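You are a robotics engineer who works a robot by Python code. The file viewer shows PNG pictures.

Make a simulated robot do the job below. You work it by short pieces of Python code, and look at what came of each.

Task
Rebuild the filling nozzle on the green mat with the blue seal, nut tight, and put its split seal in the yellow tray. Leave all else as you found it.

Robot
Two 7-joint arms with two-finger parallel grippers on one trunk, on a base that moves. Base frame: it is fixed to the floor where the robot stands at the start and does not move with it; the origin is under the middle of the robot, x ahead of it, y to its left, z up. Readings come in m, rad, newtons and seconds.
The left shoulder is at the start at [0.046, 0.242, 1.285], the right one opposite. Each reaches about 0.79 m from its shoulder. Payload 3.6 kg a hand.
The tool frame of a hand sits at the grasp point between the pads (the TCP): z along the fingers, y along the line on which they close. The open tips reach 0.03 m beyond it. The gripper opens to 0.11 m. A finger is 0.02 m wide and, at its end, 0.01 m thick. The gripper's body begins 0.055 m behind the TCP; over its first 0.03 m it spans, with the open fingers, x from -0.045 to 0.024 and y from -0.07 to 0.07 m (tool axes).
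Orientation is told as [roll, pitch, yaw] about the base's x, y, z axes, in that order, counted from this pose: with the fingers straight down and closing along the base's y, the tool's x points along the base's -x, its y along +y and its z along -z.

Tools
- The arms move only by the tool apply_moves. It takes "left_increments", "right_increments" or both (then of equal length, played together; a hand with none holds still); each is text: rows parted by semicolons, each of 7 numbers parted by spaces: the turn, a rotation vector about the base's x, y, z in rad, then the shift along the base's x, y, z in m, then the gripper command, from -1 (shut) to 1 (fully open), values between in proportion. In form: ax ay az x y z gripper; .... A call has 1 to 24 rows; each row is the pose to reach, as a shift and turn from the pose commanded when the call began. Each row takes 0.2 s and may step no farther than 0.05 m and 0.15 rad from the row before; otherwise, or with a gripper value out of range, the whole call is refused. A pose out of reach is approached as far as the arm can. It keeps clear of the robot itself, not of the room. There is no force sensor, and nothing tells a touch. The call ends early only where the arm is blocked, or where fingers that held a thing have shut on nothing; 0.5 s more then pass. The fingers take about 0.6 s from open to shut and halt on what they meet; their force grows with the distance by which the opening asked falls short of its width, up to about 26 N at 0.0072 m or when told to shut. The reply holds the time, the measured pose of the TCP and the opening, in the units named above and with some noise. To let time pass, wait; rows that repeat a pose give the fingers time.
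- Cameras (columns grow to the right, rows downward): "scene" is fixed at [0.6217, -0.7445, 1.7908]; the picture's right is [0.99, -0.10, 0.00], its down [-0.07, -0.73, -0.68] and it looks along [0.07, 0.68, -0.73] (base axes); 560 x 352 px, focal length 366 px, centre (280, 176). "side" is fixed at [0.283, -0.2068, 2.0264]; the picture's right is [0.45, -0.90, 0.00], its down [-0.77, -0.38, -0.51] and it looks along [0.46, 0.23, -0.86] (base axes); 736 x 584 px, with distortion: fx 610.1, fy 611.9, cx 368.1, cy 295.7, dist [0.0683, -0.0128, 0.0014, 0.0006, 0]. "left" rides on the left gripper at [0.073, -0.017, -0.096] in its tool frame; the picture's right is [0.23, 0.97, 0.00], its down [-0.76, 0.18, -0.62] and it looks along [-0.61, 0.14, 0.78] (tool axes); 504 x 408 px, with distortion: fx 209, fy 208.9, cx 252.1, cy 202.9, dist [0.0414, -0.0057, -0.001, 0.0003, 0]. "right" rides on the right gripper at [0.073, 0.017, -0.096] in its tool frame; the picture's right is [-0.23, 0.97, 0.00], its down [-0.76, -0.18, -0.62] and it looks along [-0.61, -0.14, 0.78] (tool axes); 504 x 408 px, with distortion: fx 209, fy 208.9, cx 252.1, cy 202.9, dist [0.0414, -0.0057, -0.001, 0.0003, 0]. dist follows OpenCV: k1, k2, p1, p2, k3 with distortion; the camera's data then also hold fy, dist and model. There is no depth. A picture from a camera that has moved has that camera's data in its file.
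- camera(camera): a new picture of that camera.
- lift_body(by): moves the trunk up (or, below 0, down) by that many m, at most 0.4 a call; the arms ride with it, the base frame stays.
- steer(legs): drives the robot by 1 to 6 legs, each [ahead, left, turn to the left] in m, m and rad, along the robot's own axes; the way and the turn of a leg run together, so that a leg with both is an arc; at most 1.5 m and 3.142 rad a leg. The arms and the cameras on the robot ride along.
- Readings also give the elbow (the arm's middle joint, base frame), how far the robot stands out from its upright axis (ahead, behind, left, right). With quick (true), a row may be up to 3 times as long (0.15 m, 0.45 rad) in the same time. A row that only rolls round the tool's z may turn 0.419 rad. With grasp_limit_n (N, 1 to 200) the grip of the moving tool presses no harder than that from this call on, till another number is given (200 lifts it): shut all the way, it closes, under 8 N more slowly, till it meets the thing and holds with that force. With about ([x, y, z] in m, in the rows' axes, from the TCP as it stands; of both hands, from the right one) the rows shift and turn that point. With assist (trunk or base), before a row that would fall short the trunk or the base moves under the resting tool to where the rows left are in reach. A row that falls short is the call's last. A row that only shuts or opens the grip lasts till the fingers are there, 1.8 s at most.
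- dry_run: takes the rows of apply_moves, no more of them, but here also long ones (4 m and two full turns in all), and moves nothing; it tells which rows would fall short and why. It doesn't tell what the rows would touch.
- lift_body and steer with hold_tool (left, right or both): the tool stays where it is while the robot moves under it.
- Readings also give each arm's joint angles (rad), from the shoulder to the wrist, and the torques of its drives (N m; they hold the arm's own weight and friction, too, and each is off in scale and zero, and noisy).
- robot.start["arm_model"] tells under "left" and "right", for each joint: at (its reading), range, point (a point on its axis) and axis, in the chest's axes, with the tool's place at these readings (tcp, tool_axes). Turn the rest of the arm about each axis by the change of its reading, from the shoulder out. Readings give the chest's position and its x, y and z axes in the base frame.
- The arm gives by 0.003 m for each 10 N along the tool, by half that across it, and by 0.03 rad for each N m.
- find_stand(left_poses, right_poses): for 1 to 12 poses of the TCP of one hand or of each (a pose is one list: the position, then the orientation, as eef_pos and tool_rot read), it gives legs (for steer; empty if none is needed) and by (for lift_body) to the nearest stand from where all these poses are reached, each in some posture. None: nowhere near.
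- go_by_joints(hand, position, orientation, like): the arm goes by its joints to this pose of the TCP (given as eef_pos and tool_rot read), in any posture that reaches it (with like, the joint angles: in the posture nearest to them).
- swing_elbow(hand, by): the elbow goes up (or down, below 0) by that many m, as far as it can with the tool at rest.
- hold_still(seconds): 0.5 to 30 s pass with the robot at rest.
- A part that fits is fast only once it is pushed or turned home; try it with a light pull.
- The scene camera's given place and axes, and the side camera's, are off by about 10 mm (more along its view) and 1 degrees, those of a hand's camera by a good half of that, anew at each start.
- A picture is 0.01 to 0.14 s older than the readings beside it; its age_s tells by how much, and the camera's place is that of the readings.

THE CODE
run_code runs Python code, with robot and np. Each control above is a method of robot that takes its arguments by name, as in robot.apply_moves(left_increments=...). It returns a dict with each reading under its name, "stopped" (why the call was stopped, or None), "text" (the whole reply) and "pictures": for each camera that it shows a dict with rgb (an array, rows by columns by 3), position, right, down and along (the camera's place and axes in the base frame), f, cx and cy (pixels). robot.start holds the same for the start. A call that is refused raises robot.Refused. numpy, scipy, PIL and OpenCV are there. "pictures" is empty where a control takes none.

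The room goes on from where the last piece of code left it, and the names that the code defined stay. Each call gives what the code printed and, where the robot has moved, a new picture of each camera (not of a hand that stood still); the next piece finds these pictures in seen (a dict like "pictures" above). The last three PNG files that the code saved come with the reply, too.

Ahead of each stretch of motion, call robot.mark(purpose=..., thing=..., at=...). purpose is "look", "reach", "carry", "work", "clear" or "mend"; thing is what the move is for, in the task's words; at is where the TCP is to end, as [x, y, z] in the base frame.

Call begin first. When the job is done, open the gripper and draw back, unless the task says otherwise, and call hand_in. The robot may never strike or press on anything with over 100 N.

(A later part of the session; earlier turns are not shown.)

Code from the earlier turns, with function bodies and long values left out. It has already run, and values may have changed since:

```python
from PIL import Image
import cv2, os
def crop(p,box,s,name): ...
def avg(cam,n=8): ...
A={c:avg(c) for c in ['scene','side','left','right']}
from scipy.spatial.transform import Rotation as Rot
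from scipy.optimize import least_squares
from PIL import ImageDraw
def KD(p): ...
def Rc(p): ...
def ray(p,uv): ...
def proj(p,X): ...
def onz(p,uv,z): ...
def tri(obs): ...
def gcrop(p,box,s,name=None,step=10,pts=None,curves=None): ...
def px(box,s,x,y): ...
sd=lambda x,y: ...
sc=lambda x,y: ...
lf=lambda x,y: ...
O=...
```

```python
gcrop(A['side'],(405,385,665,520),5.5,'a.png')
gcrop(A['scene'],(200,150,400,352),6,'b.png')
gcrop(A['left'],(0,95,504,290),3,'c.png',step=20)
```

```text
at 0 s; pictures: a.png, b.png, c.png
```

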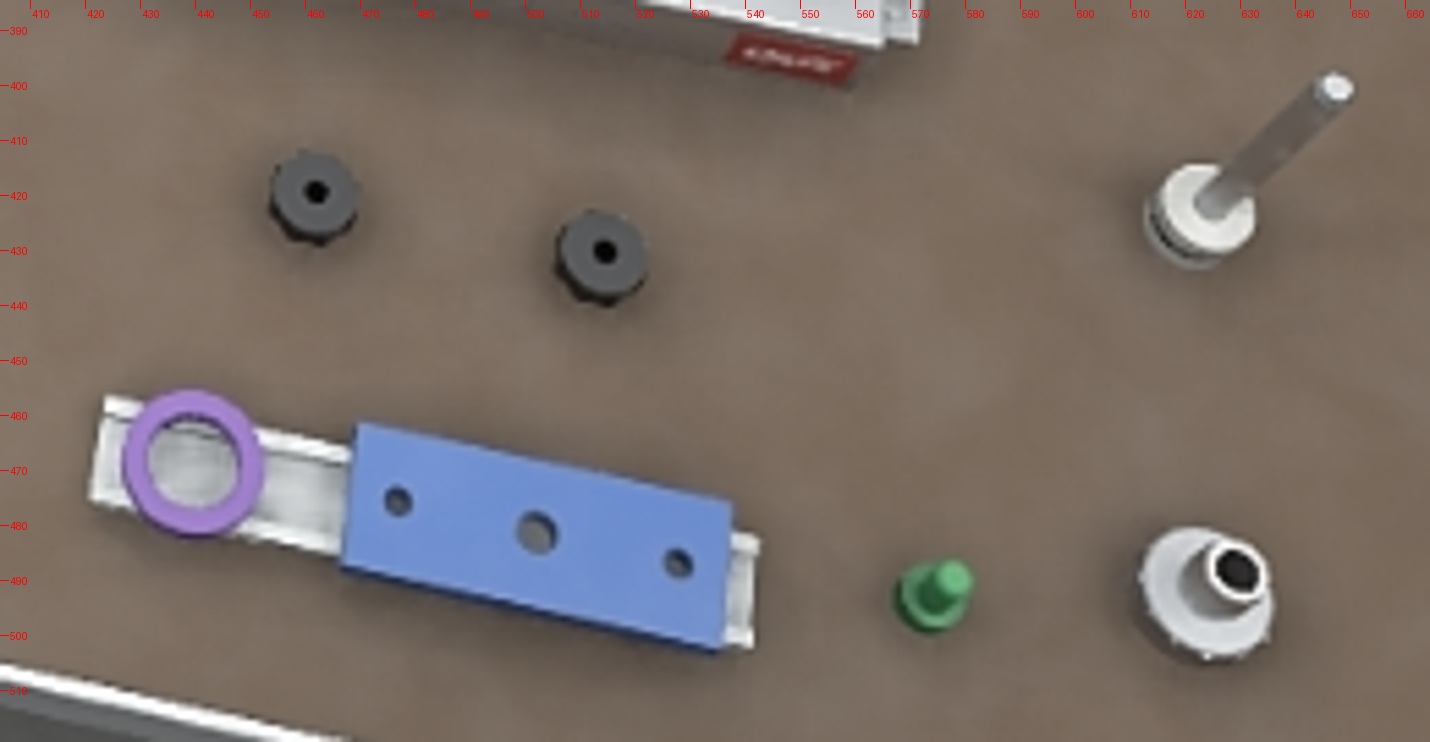

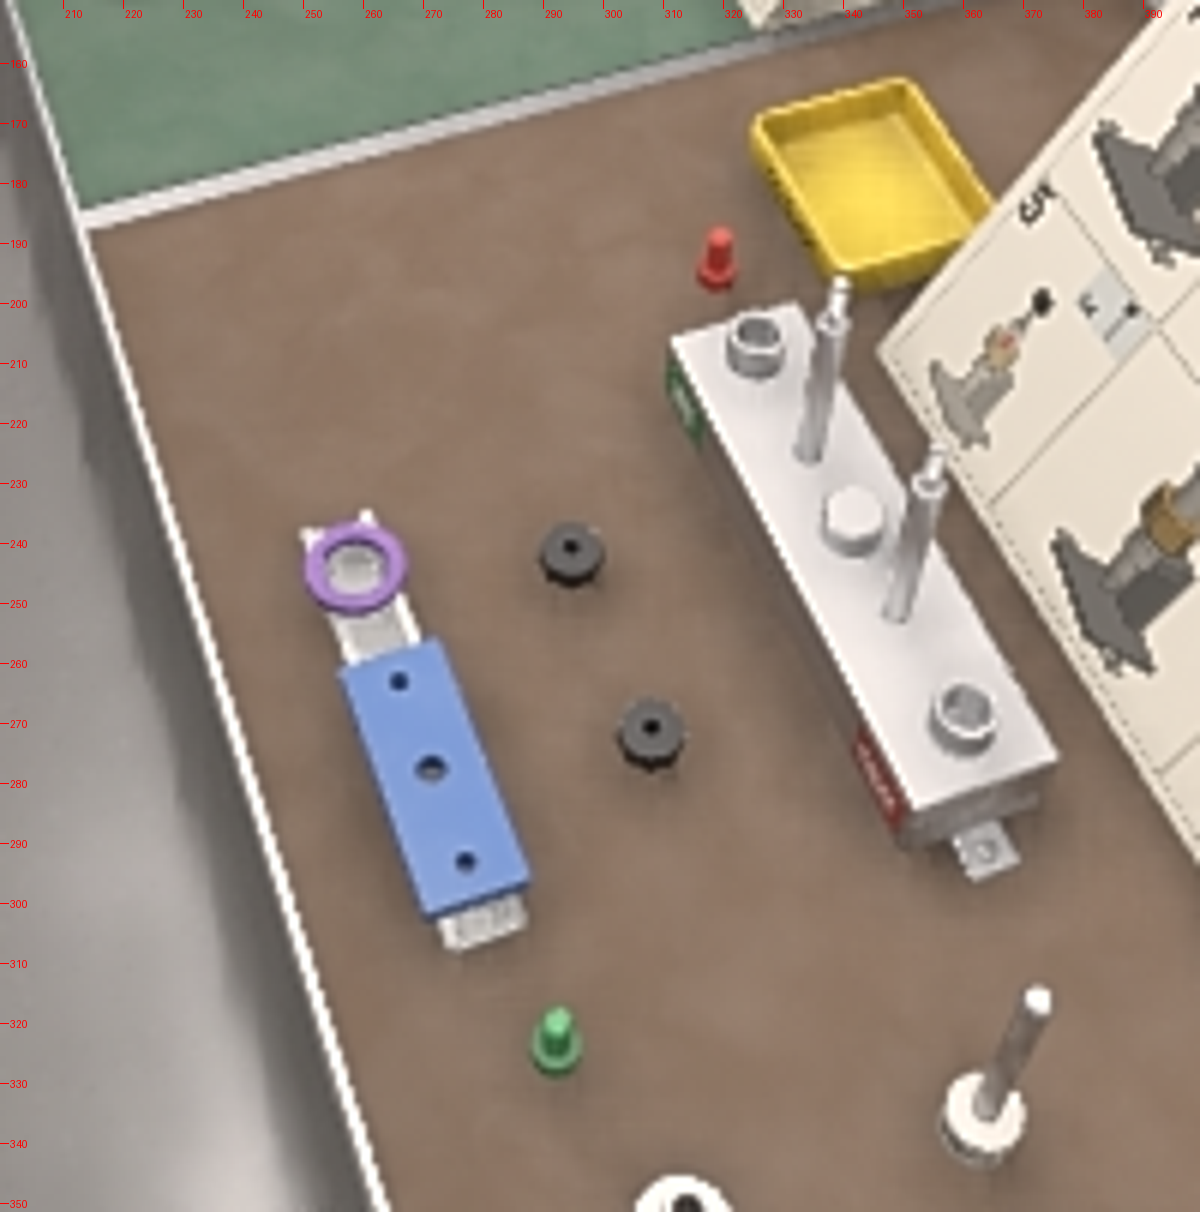

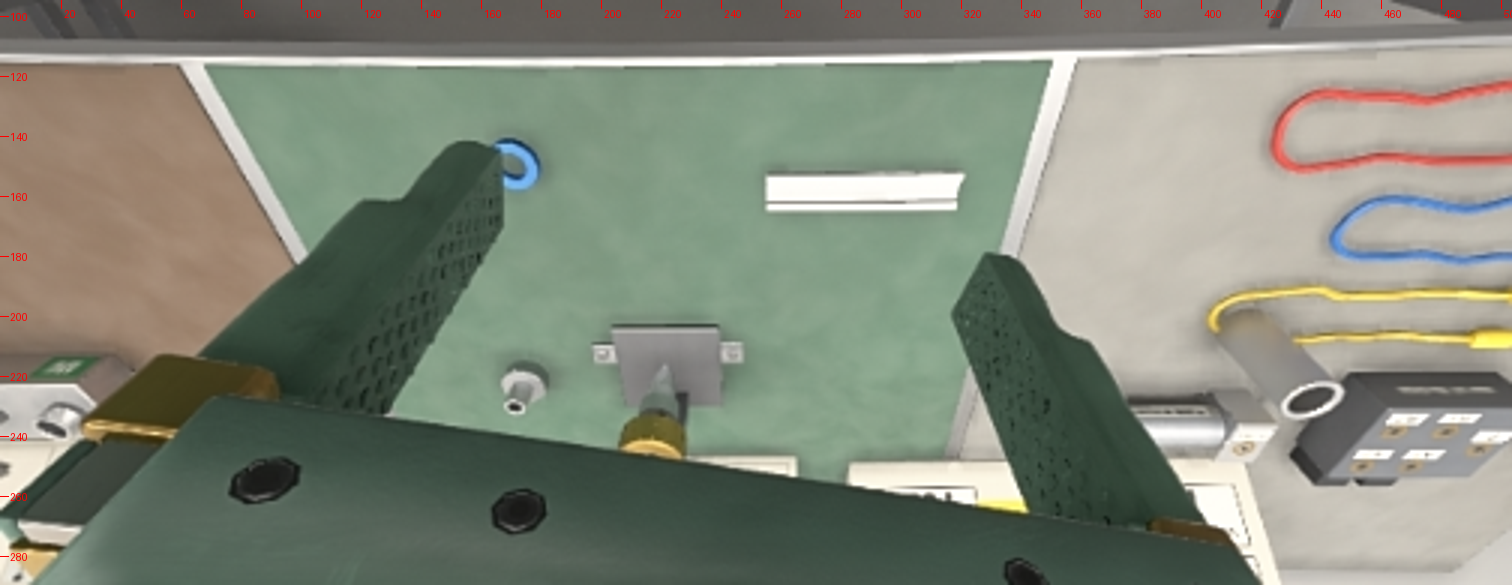

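```python
gcrop(A['scene'],(0,0,330,352),3.5,'a.png',step=20)
gcrop(A['side'],(0,200,380,584),3.2,'b.png',step=20)
gcrop(A['right'],(0,0,504,408),2.5,'c.png',step=20)
```

```text
at 0 s; pictures: a.png, b.png, c.png
```

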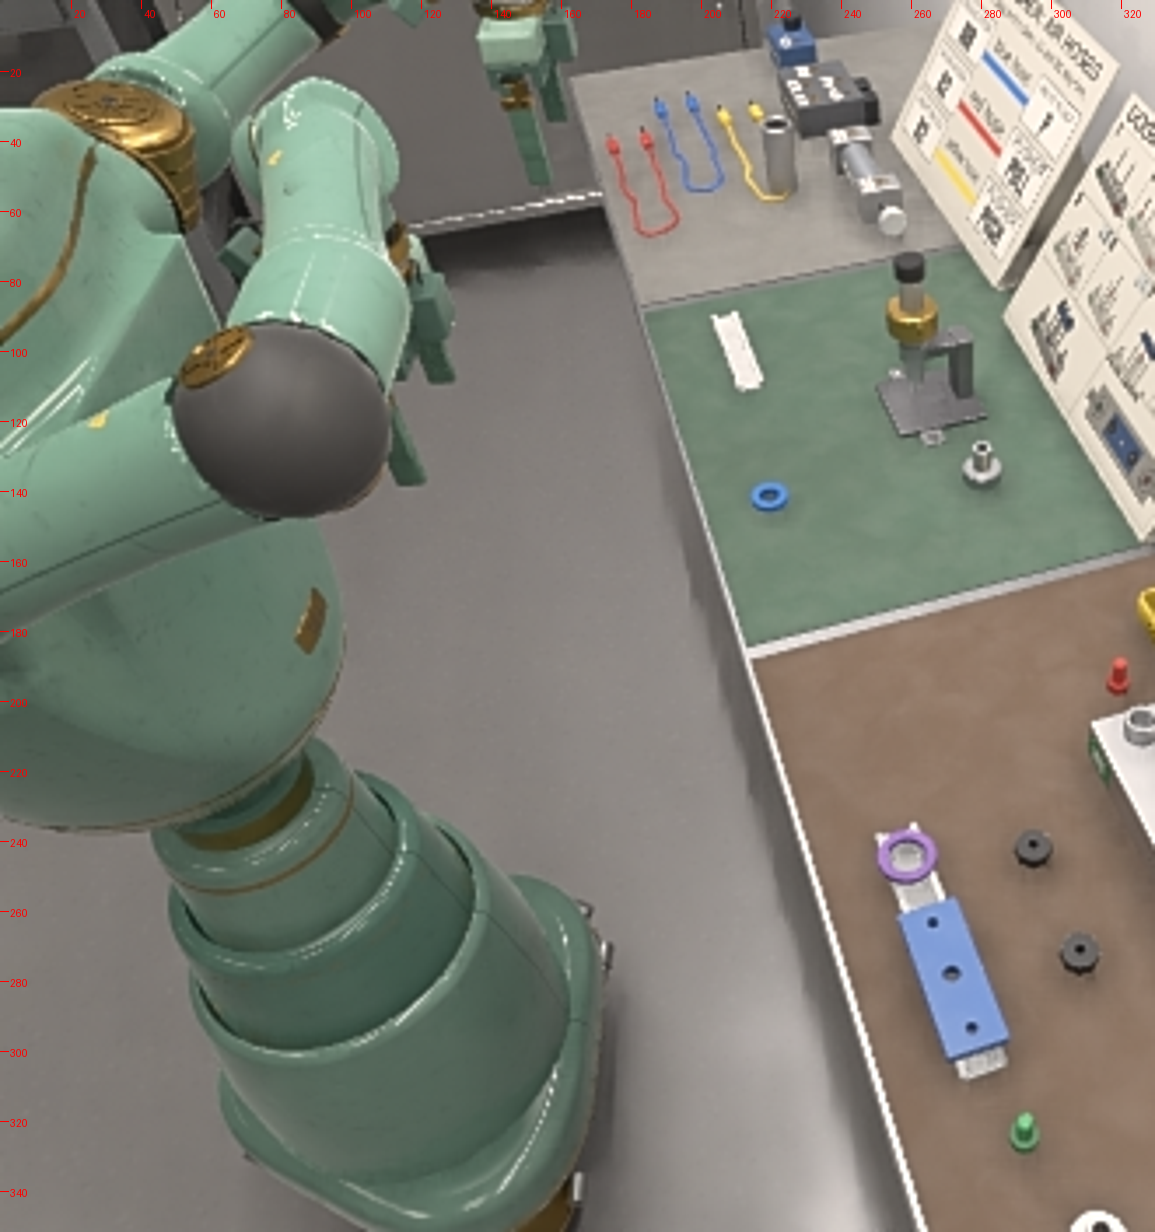

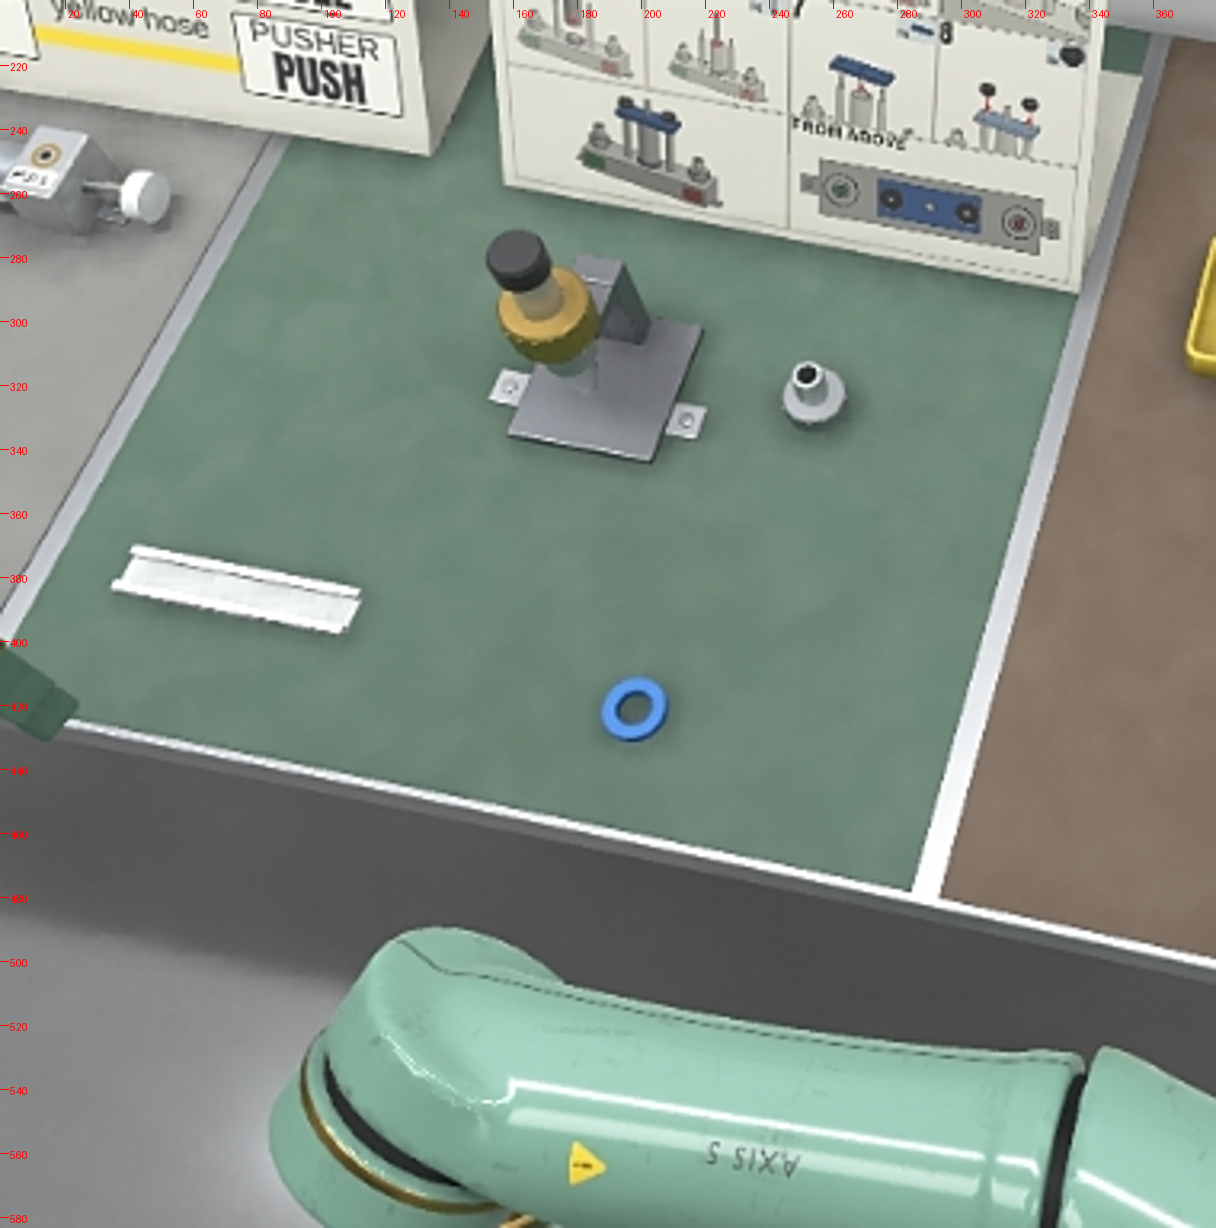

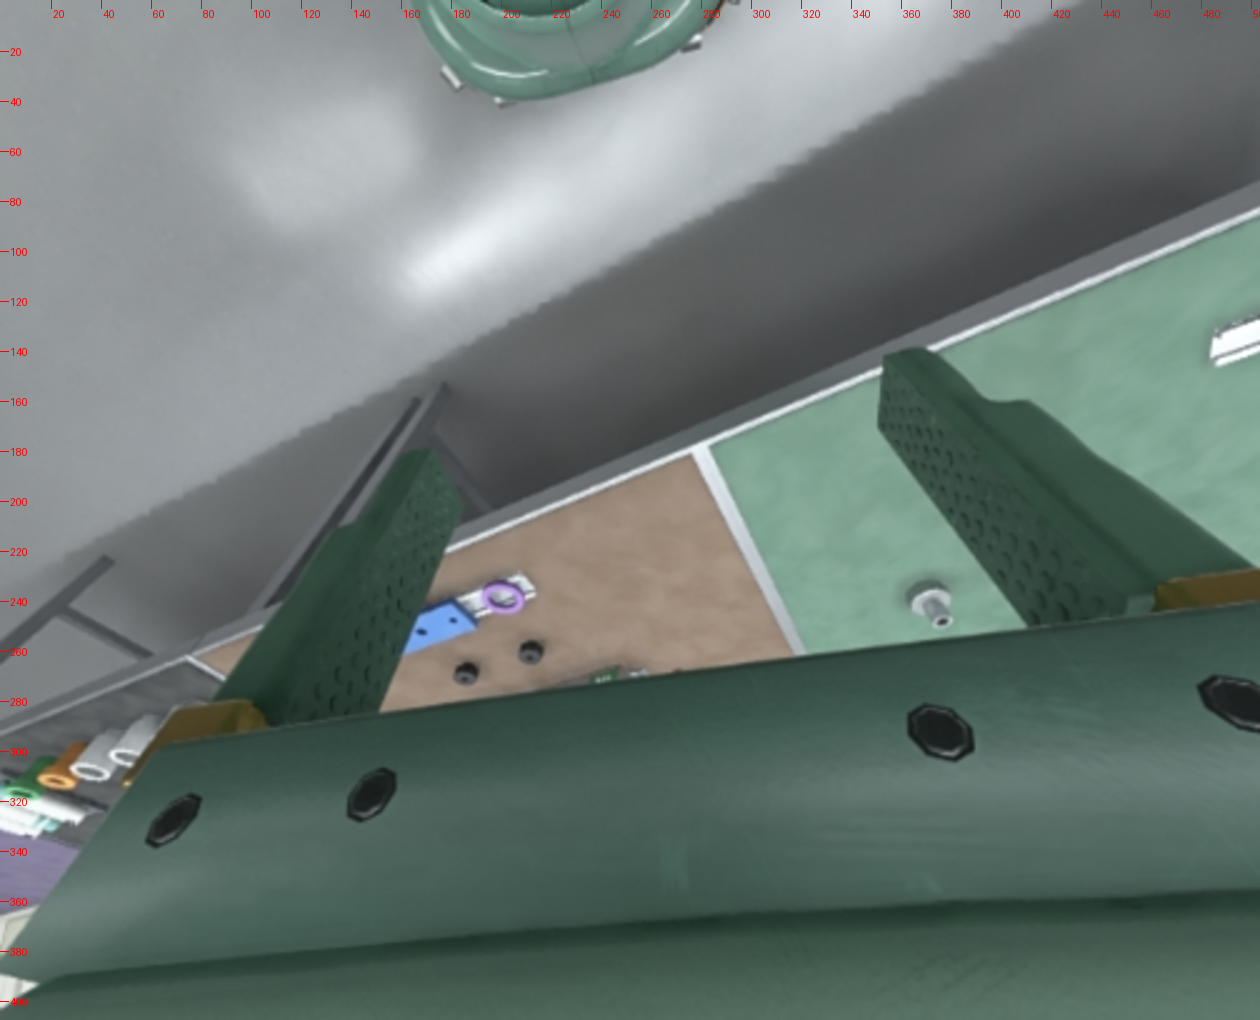

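```python
V={c:dict(A[c],cam=c) for c in A}   # views
s2=lambda x,y:px((405,385),5.5,x,y); c2=lambda x,y:px((200,150),6,x,y); l2=lambda x,y:px((0,95),3,x,y); r2=lambda x,y:px((150,110),4,x,y)
s3=lambda x,y:px((0,200),3.2,x,y); c3=lambda x,y:px((0,0),3.5,x,y); s4=lambda x,y:px((340,255),8,x,y)
O['port']['right']=r2(907,553)
O['chFR']['right']=r2(1340,97)
O['n1']={'side':s2(316,191),'scene':c2(571,547),'right':r2(249,607)}
O['n2']={'side':s2(605,251),'scene':c2(651,727),'right':r2(144,641)}
O['h1']={'side':s2(398,500),'scene':c2(399,681),'right':r2(125,552)}
O['h2']={'side':s2(537,531),'scene':c2(431,768),'right':r2(74,571)}
O['h3']={'side':s2(678,563),'scene':c2(465,861)}
O['pist']={'side':s2(1335,87),'scene':c2(1038,999)}
O['pring']={'side':s2(193,462),'scene':c2(355,565),'right':r2(205,517)}
O['inport']={'side':s4(831,750),'scene':c2(757,336),'left':l2(54,425)}
O['red']={'side':s4(505,668),'scene':c2(720,239)}
O['matFR']={'side':s3(913,888),'scene':c2(78,212),'left':l2(204,65),'right':r2(534,273)}
O['matFR2']={'side':s3(941,897),'scene':c2(92,232),'left':l2(179,65),'right':r2(507,287)}
O['matFL']={'scene':c3(644,316),'left':l2(1053,60)}
O['shBR']={'side':px((135,115),6,1215,1060),'scene':px((180,55),6,877,597)}
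O['shBL']={'side':px((135,115),6,137,855),'scene':px((180,55),6,638,210),'left':px((140,125),6,755,733)}
O['shTR']={'side':px((135,115),6,1289,260),'scene':px((180,55),6,1188,180)}
O['trayFL']={'side':s4(254,440),'scene':c2(756,125)}
O['trayBL']={'side':s4(325,150),'scene':c2(908,80)}
O['trayFR']={'side':s4(682,520),'scene':c2(842,273)}
CAMS=['scene','side','left','right']
CORR={c:np.zeros(6) for c in CAMS}
def corr(p,d=None):
    if d is None: d=CORR[p['cam']]
    R=Rc(p); q=dict(p); q['position']=p['position']+R@d[3:]
    R2=R@Rot.from_rotvec(d[:3]).as_matrix()
    q['right'],q['down'],q['along']=R2.T; return q
SAMEZ=[['boltR','boltL'],['cFR','cFL','cBR'],['matFR','matFR2','matFL'],['n1','n2'],['h1','h2','h3'],['chFR','chBL']]
EXTRA=[]
def BA(show=True):
    names=list(O); X0=[tri([(corr(V[v]),uv) for v,uv in O[k].items()])[0] for k in names]
    def res(x,det=False):
        C={c:x[6*i:6*i+6] for i,c in enumerate(CAMS)}; X=dict(zip(names,x[24:].reshape(-1,3)))
        r=[];D={}
        for v in V:
            ks=[k for k in names if v in O[k]]
            if not ks: continue
            e=proj(corr(V[v],C[V[v]['cam']]),np.array([X[k] for k in ks]))-np.array([O[k][v] for k in ks])
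            r+=list(e.ravel()/0.4)
            for k,ee in zip(ks,e): D.setdefault(k,{})[v]=round(float(np.linalg.norm(ee)),1)
        for c in CAMS:
            s=1 if c in('scene','side') else .55
            r+=list(C[c][:3]/(0.012*s))+list(C[c][3:]/(np.array([.007,.007,.012])*s))
        for g in SAMEZ:
            z=np.array([X[k][2] for k in g]); r+=list((z-z.mean())/0.0005)
        for f in EXTRA: r+=list(f(C,X))
        return (C,X,D) if det else np.array(r)
    s=least_squares(res,np.r_[np.concatenate([CORR[c] for c in CAMS]),np.ravel(X0)],loss='soft_l1',f_scale=2)
    C,X,D=res(s.x,True); CORR.update(C)
    cov=np.sqrt(np.diag(np.linalg.inv(s.jac.T@s.jac)))
    if show:
        for i,c in enumerate(CAMS): print(c,C[c],'+-',cov[6*i:6*i+6])
        for i,k in enumerate(names): print(k,X[k],cov[24+3*i:27+3*i],D[k])
    return X
EXTRA.append(lambda C,X:(X['knob'][:2]-X['nut'][:2])/0.0007)
X=BA()
```

```text
scene [-0.0131 -0.0009  0.0056 -0.0013  0.0036 -0.0004] +- [0.0036 0.0041 0.0049 0.0051 0.0049 0.008 ]
side [-0.0049  0.0024  0.0132 -0.0033  0.0001  0.0078] +- [0.0049 0.0044 0.0038 0.005  0.0049 0.0065]
left [-0.007  -0.0021 -0.0013  0.0019  0.0015 -0.0048] +- [0.0053 0.0048 0.0036 0.0035 0.0031 0.0046]
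right [ 0.0058  0.0076 -0.0026 -0.0019  0.0005  0.0043] +- [0.0053 0.0049 0.0038 0.0031 0.0031 0.0043]
port [0.725  0.2828 0.9125] [0.0054 0.0039 0.0056] {'scene': 0.2, 'side': 0.2, 'left': 0.2, 'right': 0.5}
boltR [0.6771 0.3525 0.8736] [0.0053 0.0041 0.0058] {'scene': 0.2, 'side': 0.2, 'left': 0.2}
boltL [0.6477 0.4712 0.8736] [0.0053 0.0046 0.0058] {'scene': 0.9, 'side': 0.4, 'left': 0.1}
cFR [0.6423 0.3571 0.8749] [0.0051 0.004  0.0057] {'scene': 0.4, 'side': 0.3, 'left': 0.4}
cFL [0.6196 0.4523 0.8746] [0.0051 0.0044 0.0058] {'scene': 0.6, 'side': 0.3, 'left': 0.7}
cBR [0.7418 0.3814 0.8748] [0.0057 0.0043 0.0058] {'scene': 0.1, 'side': 0.2, 'left': 0.2}
knob [0.6643 0.4128 1.0586] [0.005  0.0043 0.0053] {'scene': 0.1, 'side': 0.1}
nut [0.6641 0.4128 1.0008] [0.005  0.0043 0.0056] {'scene': 0.3, 'side': 0.2}
seal [0.4992 0.2718 0.877 ] [0.0044 0.0036 0.0056] {'scene': 0.3, 'side': 0.1, 'left': 0.0}
chFR [0.4626 0.4593 0.8759] [0.0045 0.0043 0.0058] {'scene': 0.3, 'side': 0.7, 'left': 0.3, 'right': 0.2}
chBL [0.4559 0.6131 0.876 ] [0.0048 0.0053 0.0058] {'scene': 0.5, 'side': 0.4, 'left': 0.3}
n1 [ 0.7176 -0.1875  0.8861] [0.0053 0.0045 0.0057] {'scene': 0.2, 'side': 0.1, 'right': 0.2}
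n2 [ 0.741  -0.2844  0.8861] [0.0055 0.005  0.0057] {'scene': 0.2, 'side': 0.2, 'right': 0.4}
h1 [ 0.6302 -0.25    0.8892] [0.0049 0.0046 0.0055] {'scene': 0.2, 'side': 0.2, 'right': 0.1}
h2 [ 0.6408 -0.2943  0.8892] [0.005  0.0049 0.0055] {'scene': 0.1, 'side': 0.2, 'right': 0.3}
h3 [ 0.6513 -0.3386  0.8891] [0.0051 0.0051 0.0055] {'scene': 0.2, 'side': 0.1}
pist [ 0.8465 -0.4635  1.0008] [0.0059 0.006  0.0055] {'scene': 0.2, 'side': 0.2}
pring [ 0.6138 -0.1842  0.8838] [0.0048 0.0043 0.0055] {'scene': 0.2, 'side': 0.2, 'right': 0.1}
inport [ 0.8204 -0.1033  0.9283] [0.0058 0.0043 0.0057] {'scene': 0.2, 'side': 0.3, 'left': 0.2}
red [ 0.8193 -0.0174  0.9017] [0.0058 0.0042 0.006 ] {'scene': 0.2, 'side': 0.1}
matFR [0.4788 0.0694 0.8664] [0.0043 0.0034 0.0055] {'scene': 0.7, 'side': 0.5, 'left': 0.2, 'right': 0.5}
matFR2 [0.4831 0.0529 0.8664] [0.0044 0.0034 0.0055] {'scene': 0.4, 'side': 0.6, 'left': 0.1, 'right': 0.2}
matFL [0.3407 0.6314 0.8663] [0.0046 0.0056 0.0056] {'scene': 0.2, 'left': 0.1}
shBR [0.875  0.1634 0.8747] [0.0063 0.0044 0.0064] {'scene': 0.2, 'side': 0.1}
shBL [0.781  0.5716 0.8721] [0.0062 0.0054 0.0063] {'scene': 0.5, 'side': 0.3, 'left': 0.2}
shTR [1.0243 0.199  1.1287] [0.0069 0.0044 0.0056] {'scene': 0.2, 'side': 0.1}
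trayFL [0.8569 0.0716 0.891 ] [0.0061 0.0042 0.0062] {'scene': 0.3, 'side': 0.2}
trayBL [0.9467 0.093  0.8936] [0.0067 0.0045 0.0064] {'scene': 0.2, 'side': 0.1}
trayFR [ 0.8815 -0.0406  0.8944] [0.0063 0.0044 0.0062] {'scene': 0.5, 'side': 0.4}
at 0 s; pictures: none, as the robot has not moved
```

```python
S=corr(V['scene'])
for xy in [(335,765),(415,825),(485,905),(560,1020),(343,630),(300,480),(605,960),(230,330)]:
    o,d=ray(S,c3(*xy)); h=d[:2]/np.linalg.norm(d[:2]); t=-(o[:2]@h)/np.linalg.norm(d[:2]); Q=o+t*d
    print(xy,Q,np.linalg.norm(Q[:2]))
AM=robot.start['arm_model']
def fk(h,q,full=False):
    m=AM[h]; R=np.eye(3); t=np.zeros(3); pts=[];ax=[]
    for i in range(7):
        a=np.array(m['axis'][i]);a=a/np.linalg.norm(a); p=np.array(m['point'][i])
        pts.append(R@p+t); ax.append(R@a)
        Ri=cv2.Rodrigues(a*(q[i]-m['at'][i]))[0]
        t=t+R@(p-Ri@p); R=R@Ri
    P_=R@np.array(m['tcp'])+t; Rt=R@np.array(m['tool_axes']).T
    return (P_,Rt,np.array(pts),np.array(ax)) if full else (P_,Rt)
for h in AM:
    P_,Rt,pts,ax=fk(h,AM[h]['at'],True)
    print(h,[np.linalg.norm(pts[i]-pts[j]) for i,j in[(1,3),(3,5),(5,6)]],np.linalg.norm(P_-pts[5]),[round(float(ax[i]@ax[i+1]),3) for i in range(6)])
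    print(fk(h,np.zeros(7),True))
print(robot.find_stand(left_poses=[[0.664,0.413,1.06,0,0,0.24],[0.664,0.413,1.24,0,0,0.24]],right_poses=[[0.664,0.413,0.99,0,0,0.24],[0.664,0.413,1.1,0,0,0.24],[0.5,0.272,0.895,0,0,0.24]]))
print(robot.find_stand(left_poses=[[0.664,0.413,1.06,0,0,0.24],[0.664,0.413,1.24,0,0,0.24]],right_poses=[[0.664,0.413,0.99,0,0,0.24],[0.664,0.413,1.1,0,0,0.24],[0.5,0.272,0.895,0,0,0.24],[0.9,0.026,0.92,0,-0.6,0]]))
```

```text
(335, 765) [0.0668 0.0466 0.7711] 0.08145069184500837
(415, 825) [0.0962 0.0623 0.6364] 0.11460789473001318
(485, 905) [0.1145 0.0708 0.4502] 0.13457795448980314
(560, 1020) [0.1231 0.0745 0.1328] 0.14389049700221135
(343, 630) [0.1255 0.0754 0.9293] 0.14642241923259847
(300, 480) [0.1508 0.085  1.098 ] 0.17317260790136346
(605, 960) [0.2042 0.1002 0.2383] 0.22749283275648363
(230, 330) [0.1563 0.0869 1.2409] 0.17885203071494846
left [np.float64(0.31336793071404095), np.float64(0.2895161135411982), np.float64(0.05504552661206904)] 0.19001647297010857 [0.0, 0.0, -0.0, -0.0, 0.5, 0.5]
(array([ 0.0199,  0.2416, -0.7898]), array([[-1.    , -0.0002,  0.0004],
       [-0.0001,  1.    ,  0.0002],
       [-0.0004,  0.0002, -1.    ]]), array([[ 0.0195,  0.1734,  0.0003],
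       [ 0.0195,  0.2414,  0.0003],
       [ 0.0195,  0.2414, -0.0933],
       [ 0.0488,  0.2415, -0.3117],
       [ 0.0196,  0.2415, -0.4038],
       [ 0.0198,  0.2416, -0.5997],
       [ 0.0198,  0.2415, -0.6548]]), array([[ 0.    , -1.    , -0.0002],
       [ 1.    , -0.    ,  0.0003],
       [-0.0003, -0.0003,  1.    ],
       [ 0.0001, -1.    , -0.0003],
       [-0.0004, -0.0003,  1.    ],
       [-0.    , -0.866 ,  0.5   ],
       [-0.0004, -0.0002,  1.    ]]))
right [np.float64(0.31334002297823366), np.float64(0.2894905007077089), np.float64(0.055052883666525596)] 0.19001644665659864 [-0.0, 0.0, -0.0, -0.0, 0.5, 0.5]
(array([ 0.0197, -0.2419, -0.7898]), array([[-1.    ,  0.0003,  0.0003],
       [ 0.0003,  1.    ,  0.0003],
       [-0.0003,  0.0004, -1.    ]]), array([[ 0.0195, -0.174 ,  0.0002],
       [ 0.0195, -0.242 ,  0.0002],
       [ 0.0195, -0.242 , -0.0935],
       [ 0.0488, -0.2419, -0.3118],
       [ 0.0196, -0.2419, -0.4039],
       [ 0.0196, -0.2419, -0.5998],
       [ 0.0197, -0.2419, -0.6549]]), array([[ 0.    , -1.    , -0.0002],
       [-1.    ,  0.    , -0.0003],
       [ 0.0003,  0.0002, -1.    ],
       [-0.0001, -1.    , -0.0002],
       [ 0.0002,  0.0002, -1.    ],
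       [-0.0001, -0.8658, -0.5004],
       [ 0.0003,  0.0003, -1.    ]]))
{'stopped': None, 'text': 'legs: [[0.225, 0.375, 0.0]]\nby: 0.0', 'legs': [[0.225, 0.375, 0.0]], 'by': 0.0, 'pictures': {}}
{'stopped': None, 'text': 'legs: [[0.3, 0.225, 0.0], [0.0, 0.0, 0.524]]\nby: 0.1', 'legs': [[0.3, 0.225, 0.0], [0.0, 0.0, 0.524]], 'by': 0.1, 'pictures': {}}
at 0 s; pictures: scene, side
```

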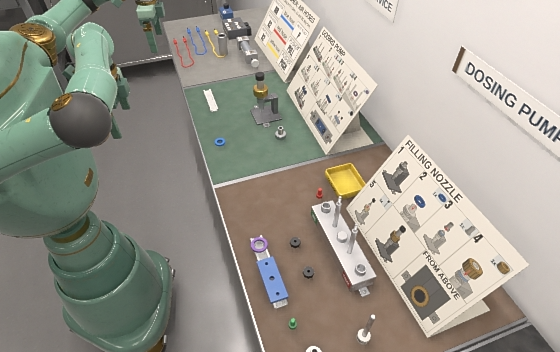

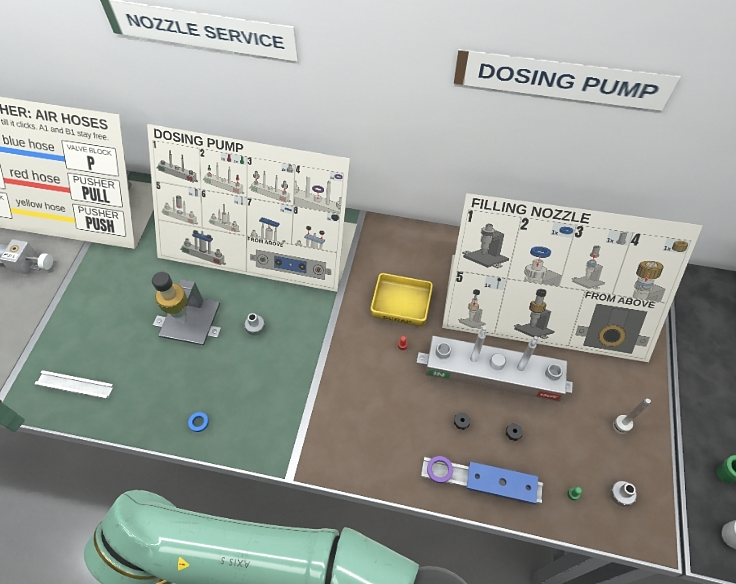

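```python
TH=0.237
U=np.array([np.cos(TH),np.sin(TH),0]);W=np.array([-np.sin(TH),np.cos(TH),0]);Z=np.array([0,0,1.])
tgt=0.235*U+0.205*W
a=TH/2; leg=np.array([[np.cos(a),np.sin(a)],[-np.sin(a),np.cos(a)]])@tgt[:2]/(np.sin(a)/a)
robot.mark(purpose='reach',thing='filling nozzle',at=list(map(float,tgt+0.332*U+0.42*W+1.219*Z)))
r=robot.steer(legs=[[float(leg[0]),float(leg[1]),TH]])
print(tgt,r['text'])
```

```text
[0.1803 0.2544 0.    ] clock: 3.2
left_eef_pos: [0.4011, 0.7425, 1.2186]
left_tool_rot: [0.001, 0.001, 0.248]
left_opening: 0.1102
left_joint angles: [1.326, 1.466, -0.796, 2.065, 2.861, -2.632, 1.719]
left_joint torques: [5.0, 3.55, 4.43, -1.5, -0.03, 0.11, -0.09]
left_elbow: [0.1439, 0.8125, 1.2824]
right_eef_pos: [0.4456, 0.3648, 1.194]
right_tool_rot: [0.001, 0.002, 0.244]
right_opening: 0.1099
right_joint angles: [2.004, 0.093, -1.536, 1.965, -1.778, 1.806, -1.841]
right_joint torques: [11.89, 3.62, 6.44, -2.02, 0.09, 0.08, -0.13]
right_elbow: [0.57, 0.1041, 1.3951]
trunk travel left (down, up): [-0.399, 0.364]
robot x, y, heading: [0.1812, 0.2536, 0.246]
stands out: [0.411, 0.289, 0.618, 0.306]
chest position: [0.2075, 0.2621, 1.286]
chest axes: [[0.9675, 0.242, -0.0739], [-0.2427, 0.9701, -0.0005], [0.0715, 0.0184, 0.9973]]
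at 3 s; pictures: scene, right, left, side
```

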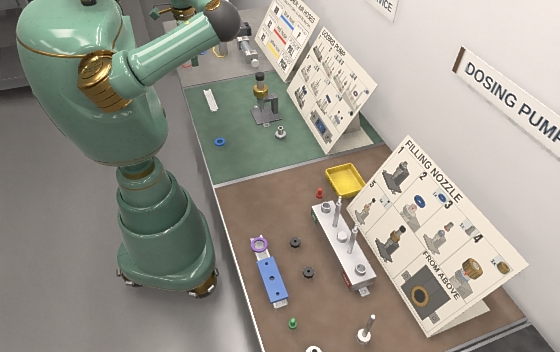

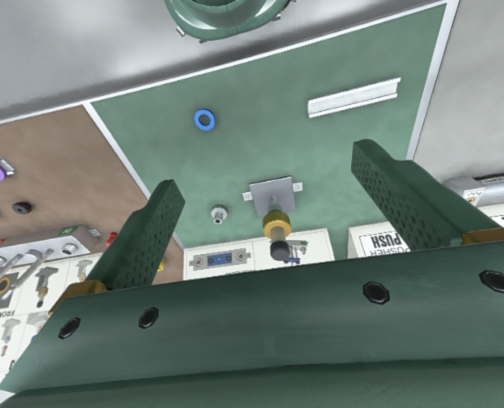

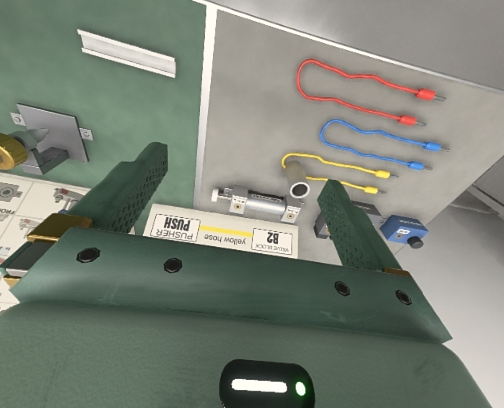

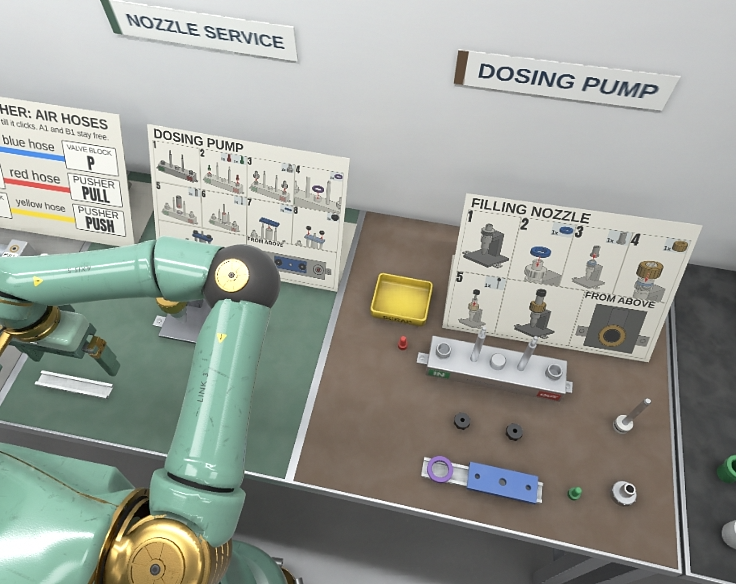

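```python
def view(name,cam,n=8):
    V[name]=dict(avg(cam,n),cam=cam); return V[name]
view('r1','right');view('l1','left')
t=robot.camera(camera='left'); print(t.keys())
ps=[robot.camera(camera='left')['pictures']['left'] for i in range(6)]
print(np.std([p['position'] for p in ps],0),np.std([p['along'] for p in ps],0))
gcrop(V['r1'],(200,168,345,275),9,'a.png',pts=proj(corr(V['r1']),np.array(list(X.values()))))
gcrop(V['r1'],(0,0,460,225),3.3,'b.png',step=20,pts=proj(corr(V['r1']),np.array(list(X.values()))))
gcrop(V['l1'],(0,0,230,210),5.5,'c.png',pts=proj(corr(V['l1']),np.array(list(X.values()))))
```

```text
dict_keys(['stopped', 'text', 'taken', 'pictures'])
[0. 0. 0.] [0. 0. 0.]
at 3 s; pictures: a.png, b.png, c.png
```

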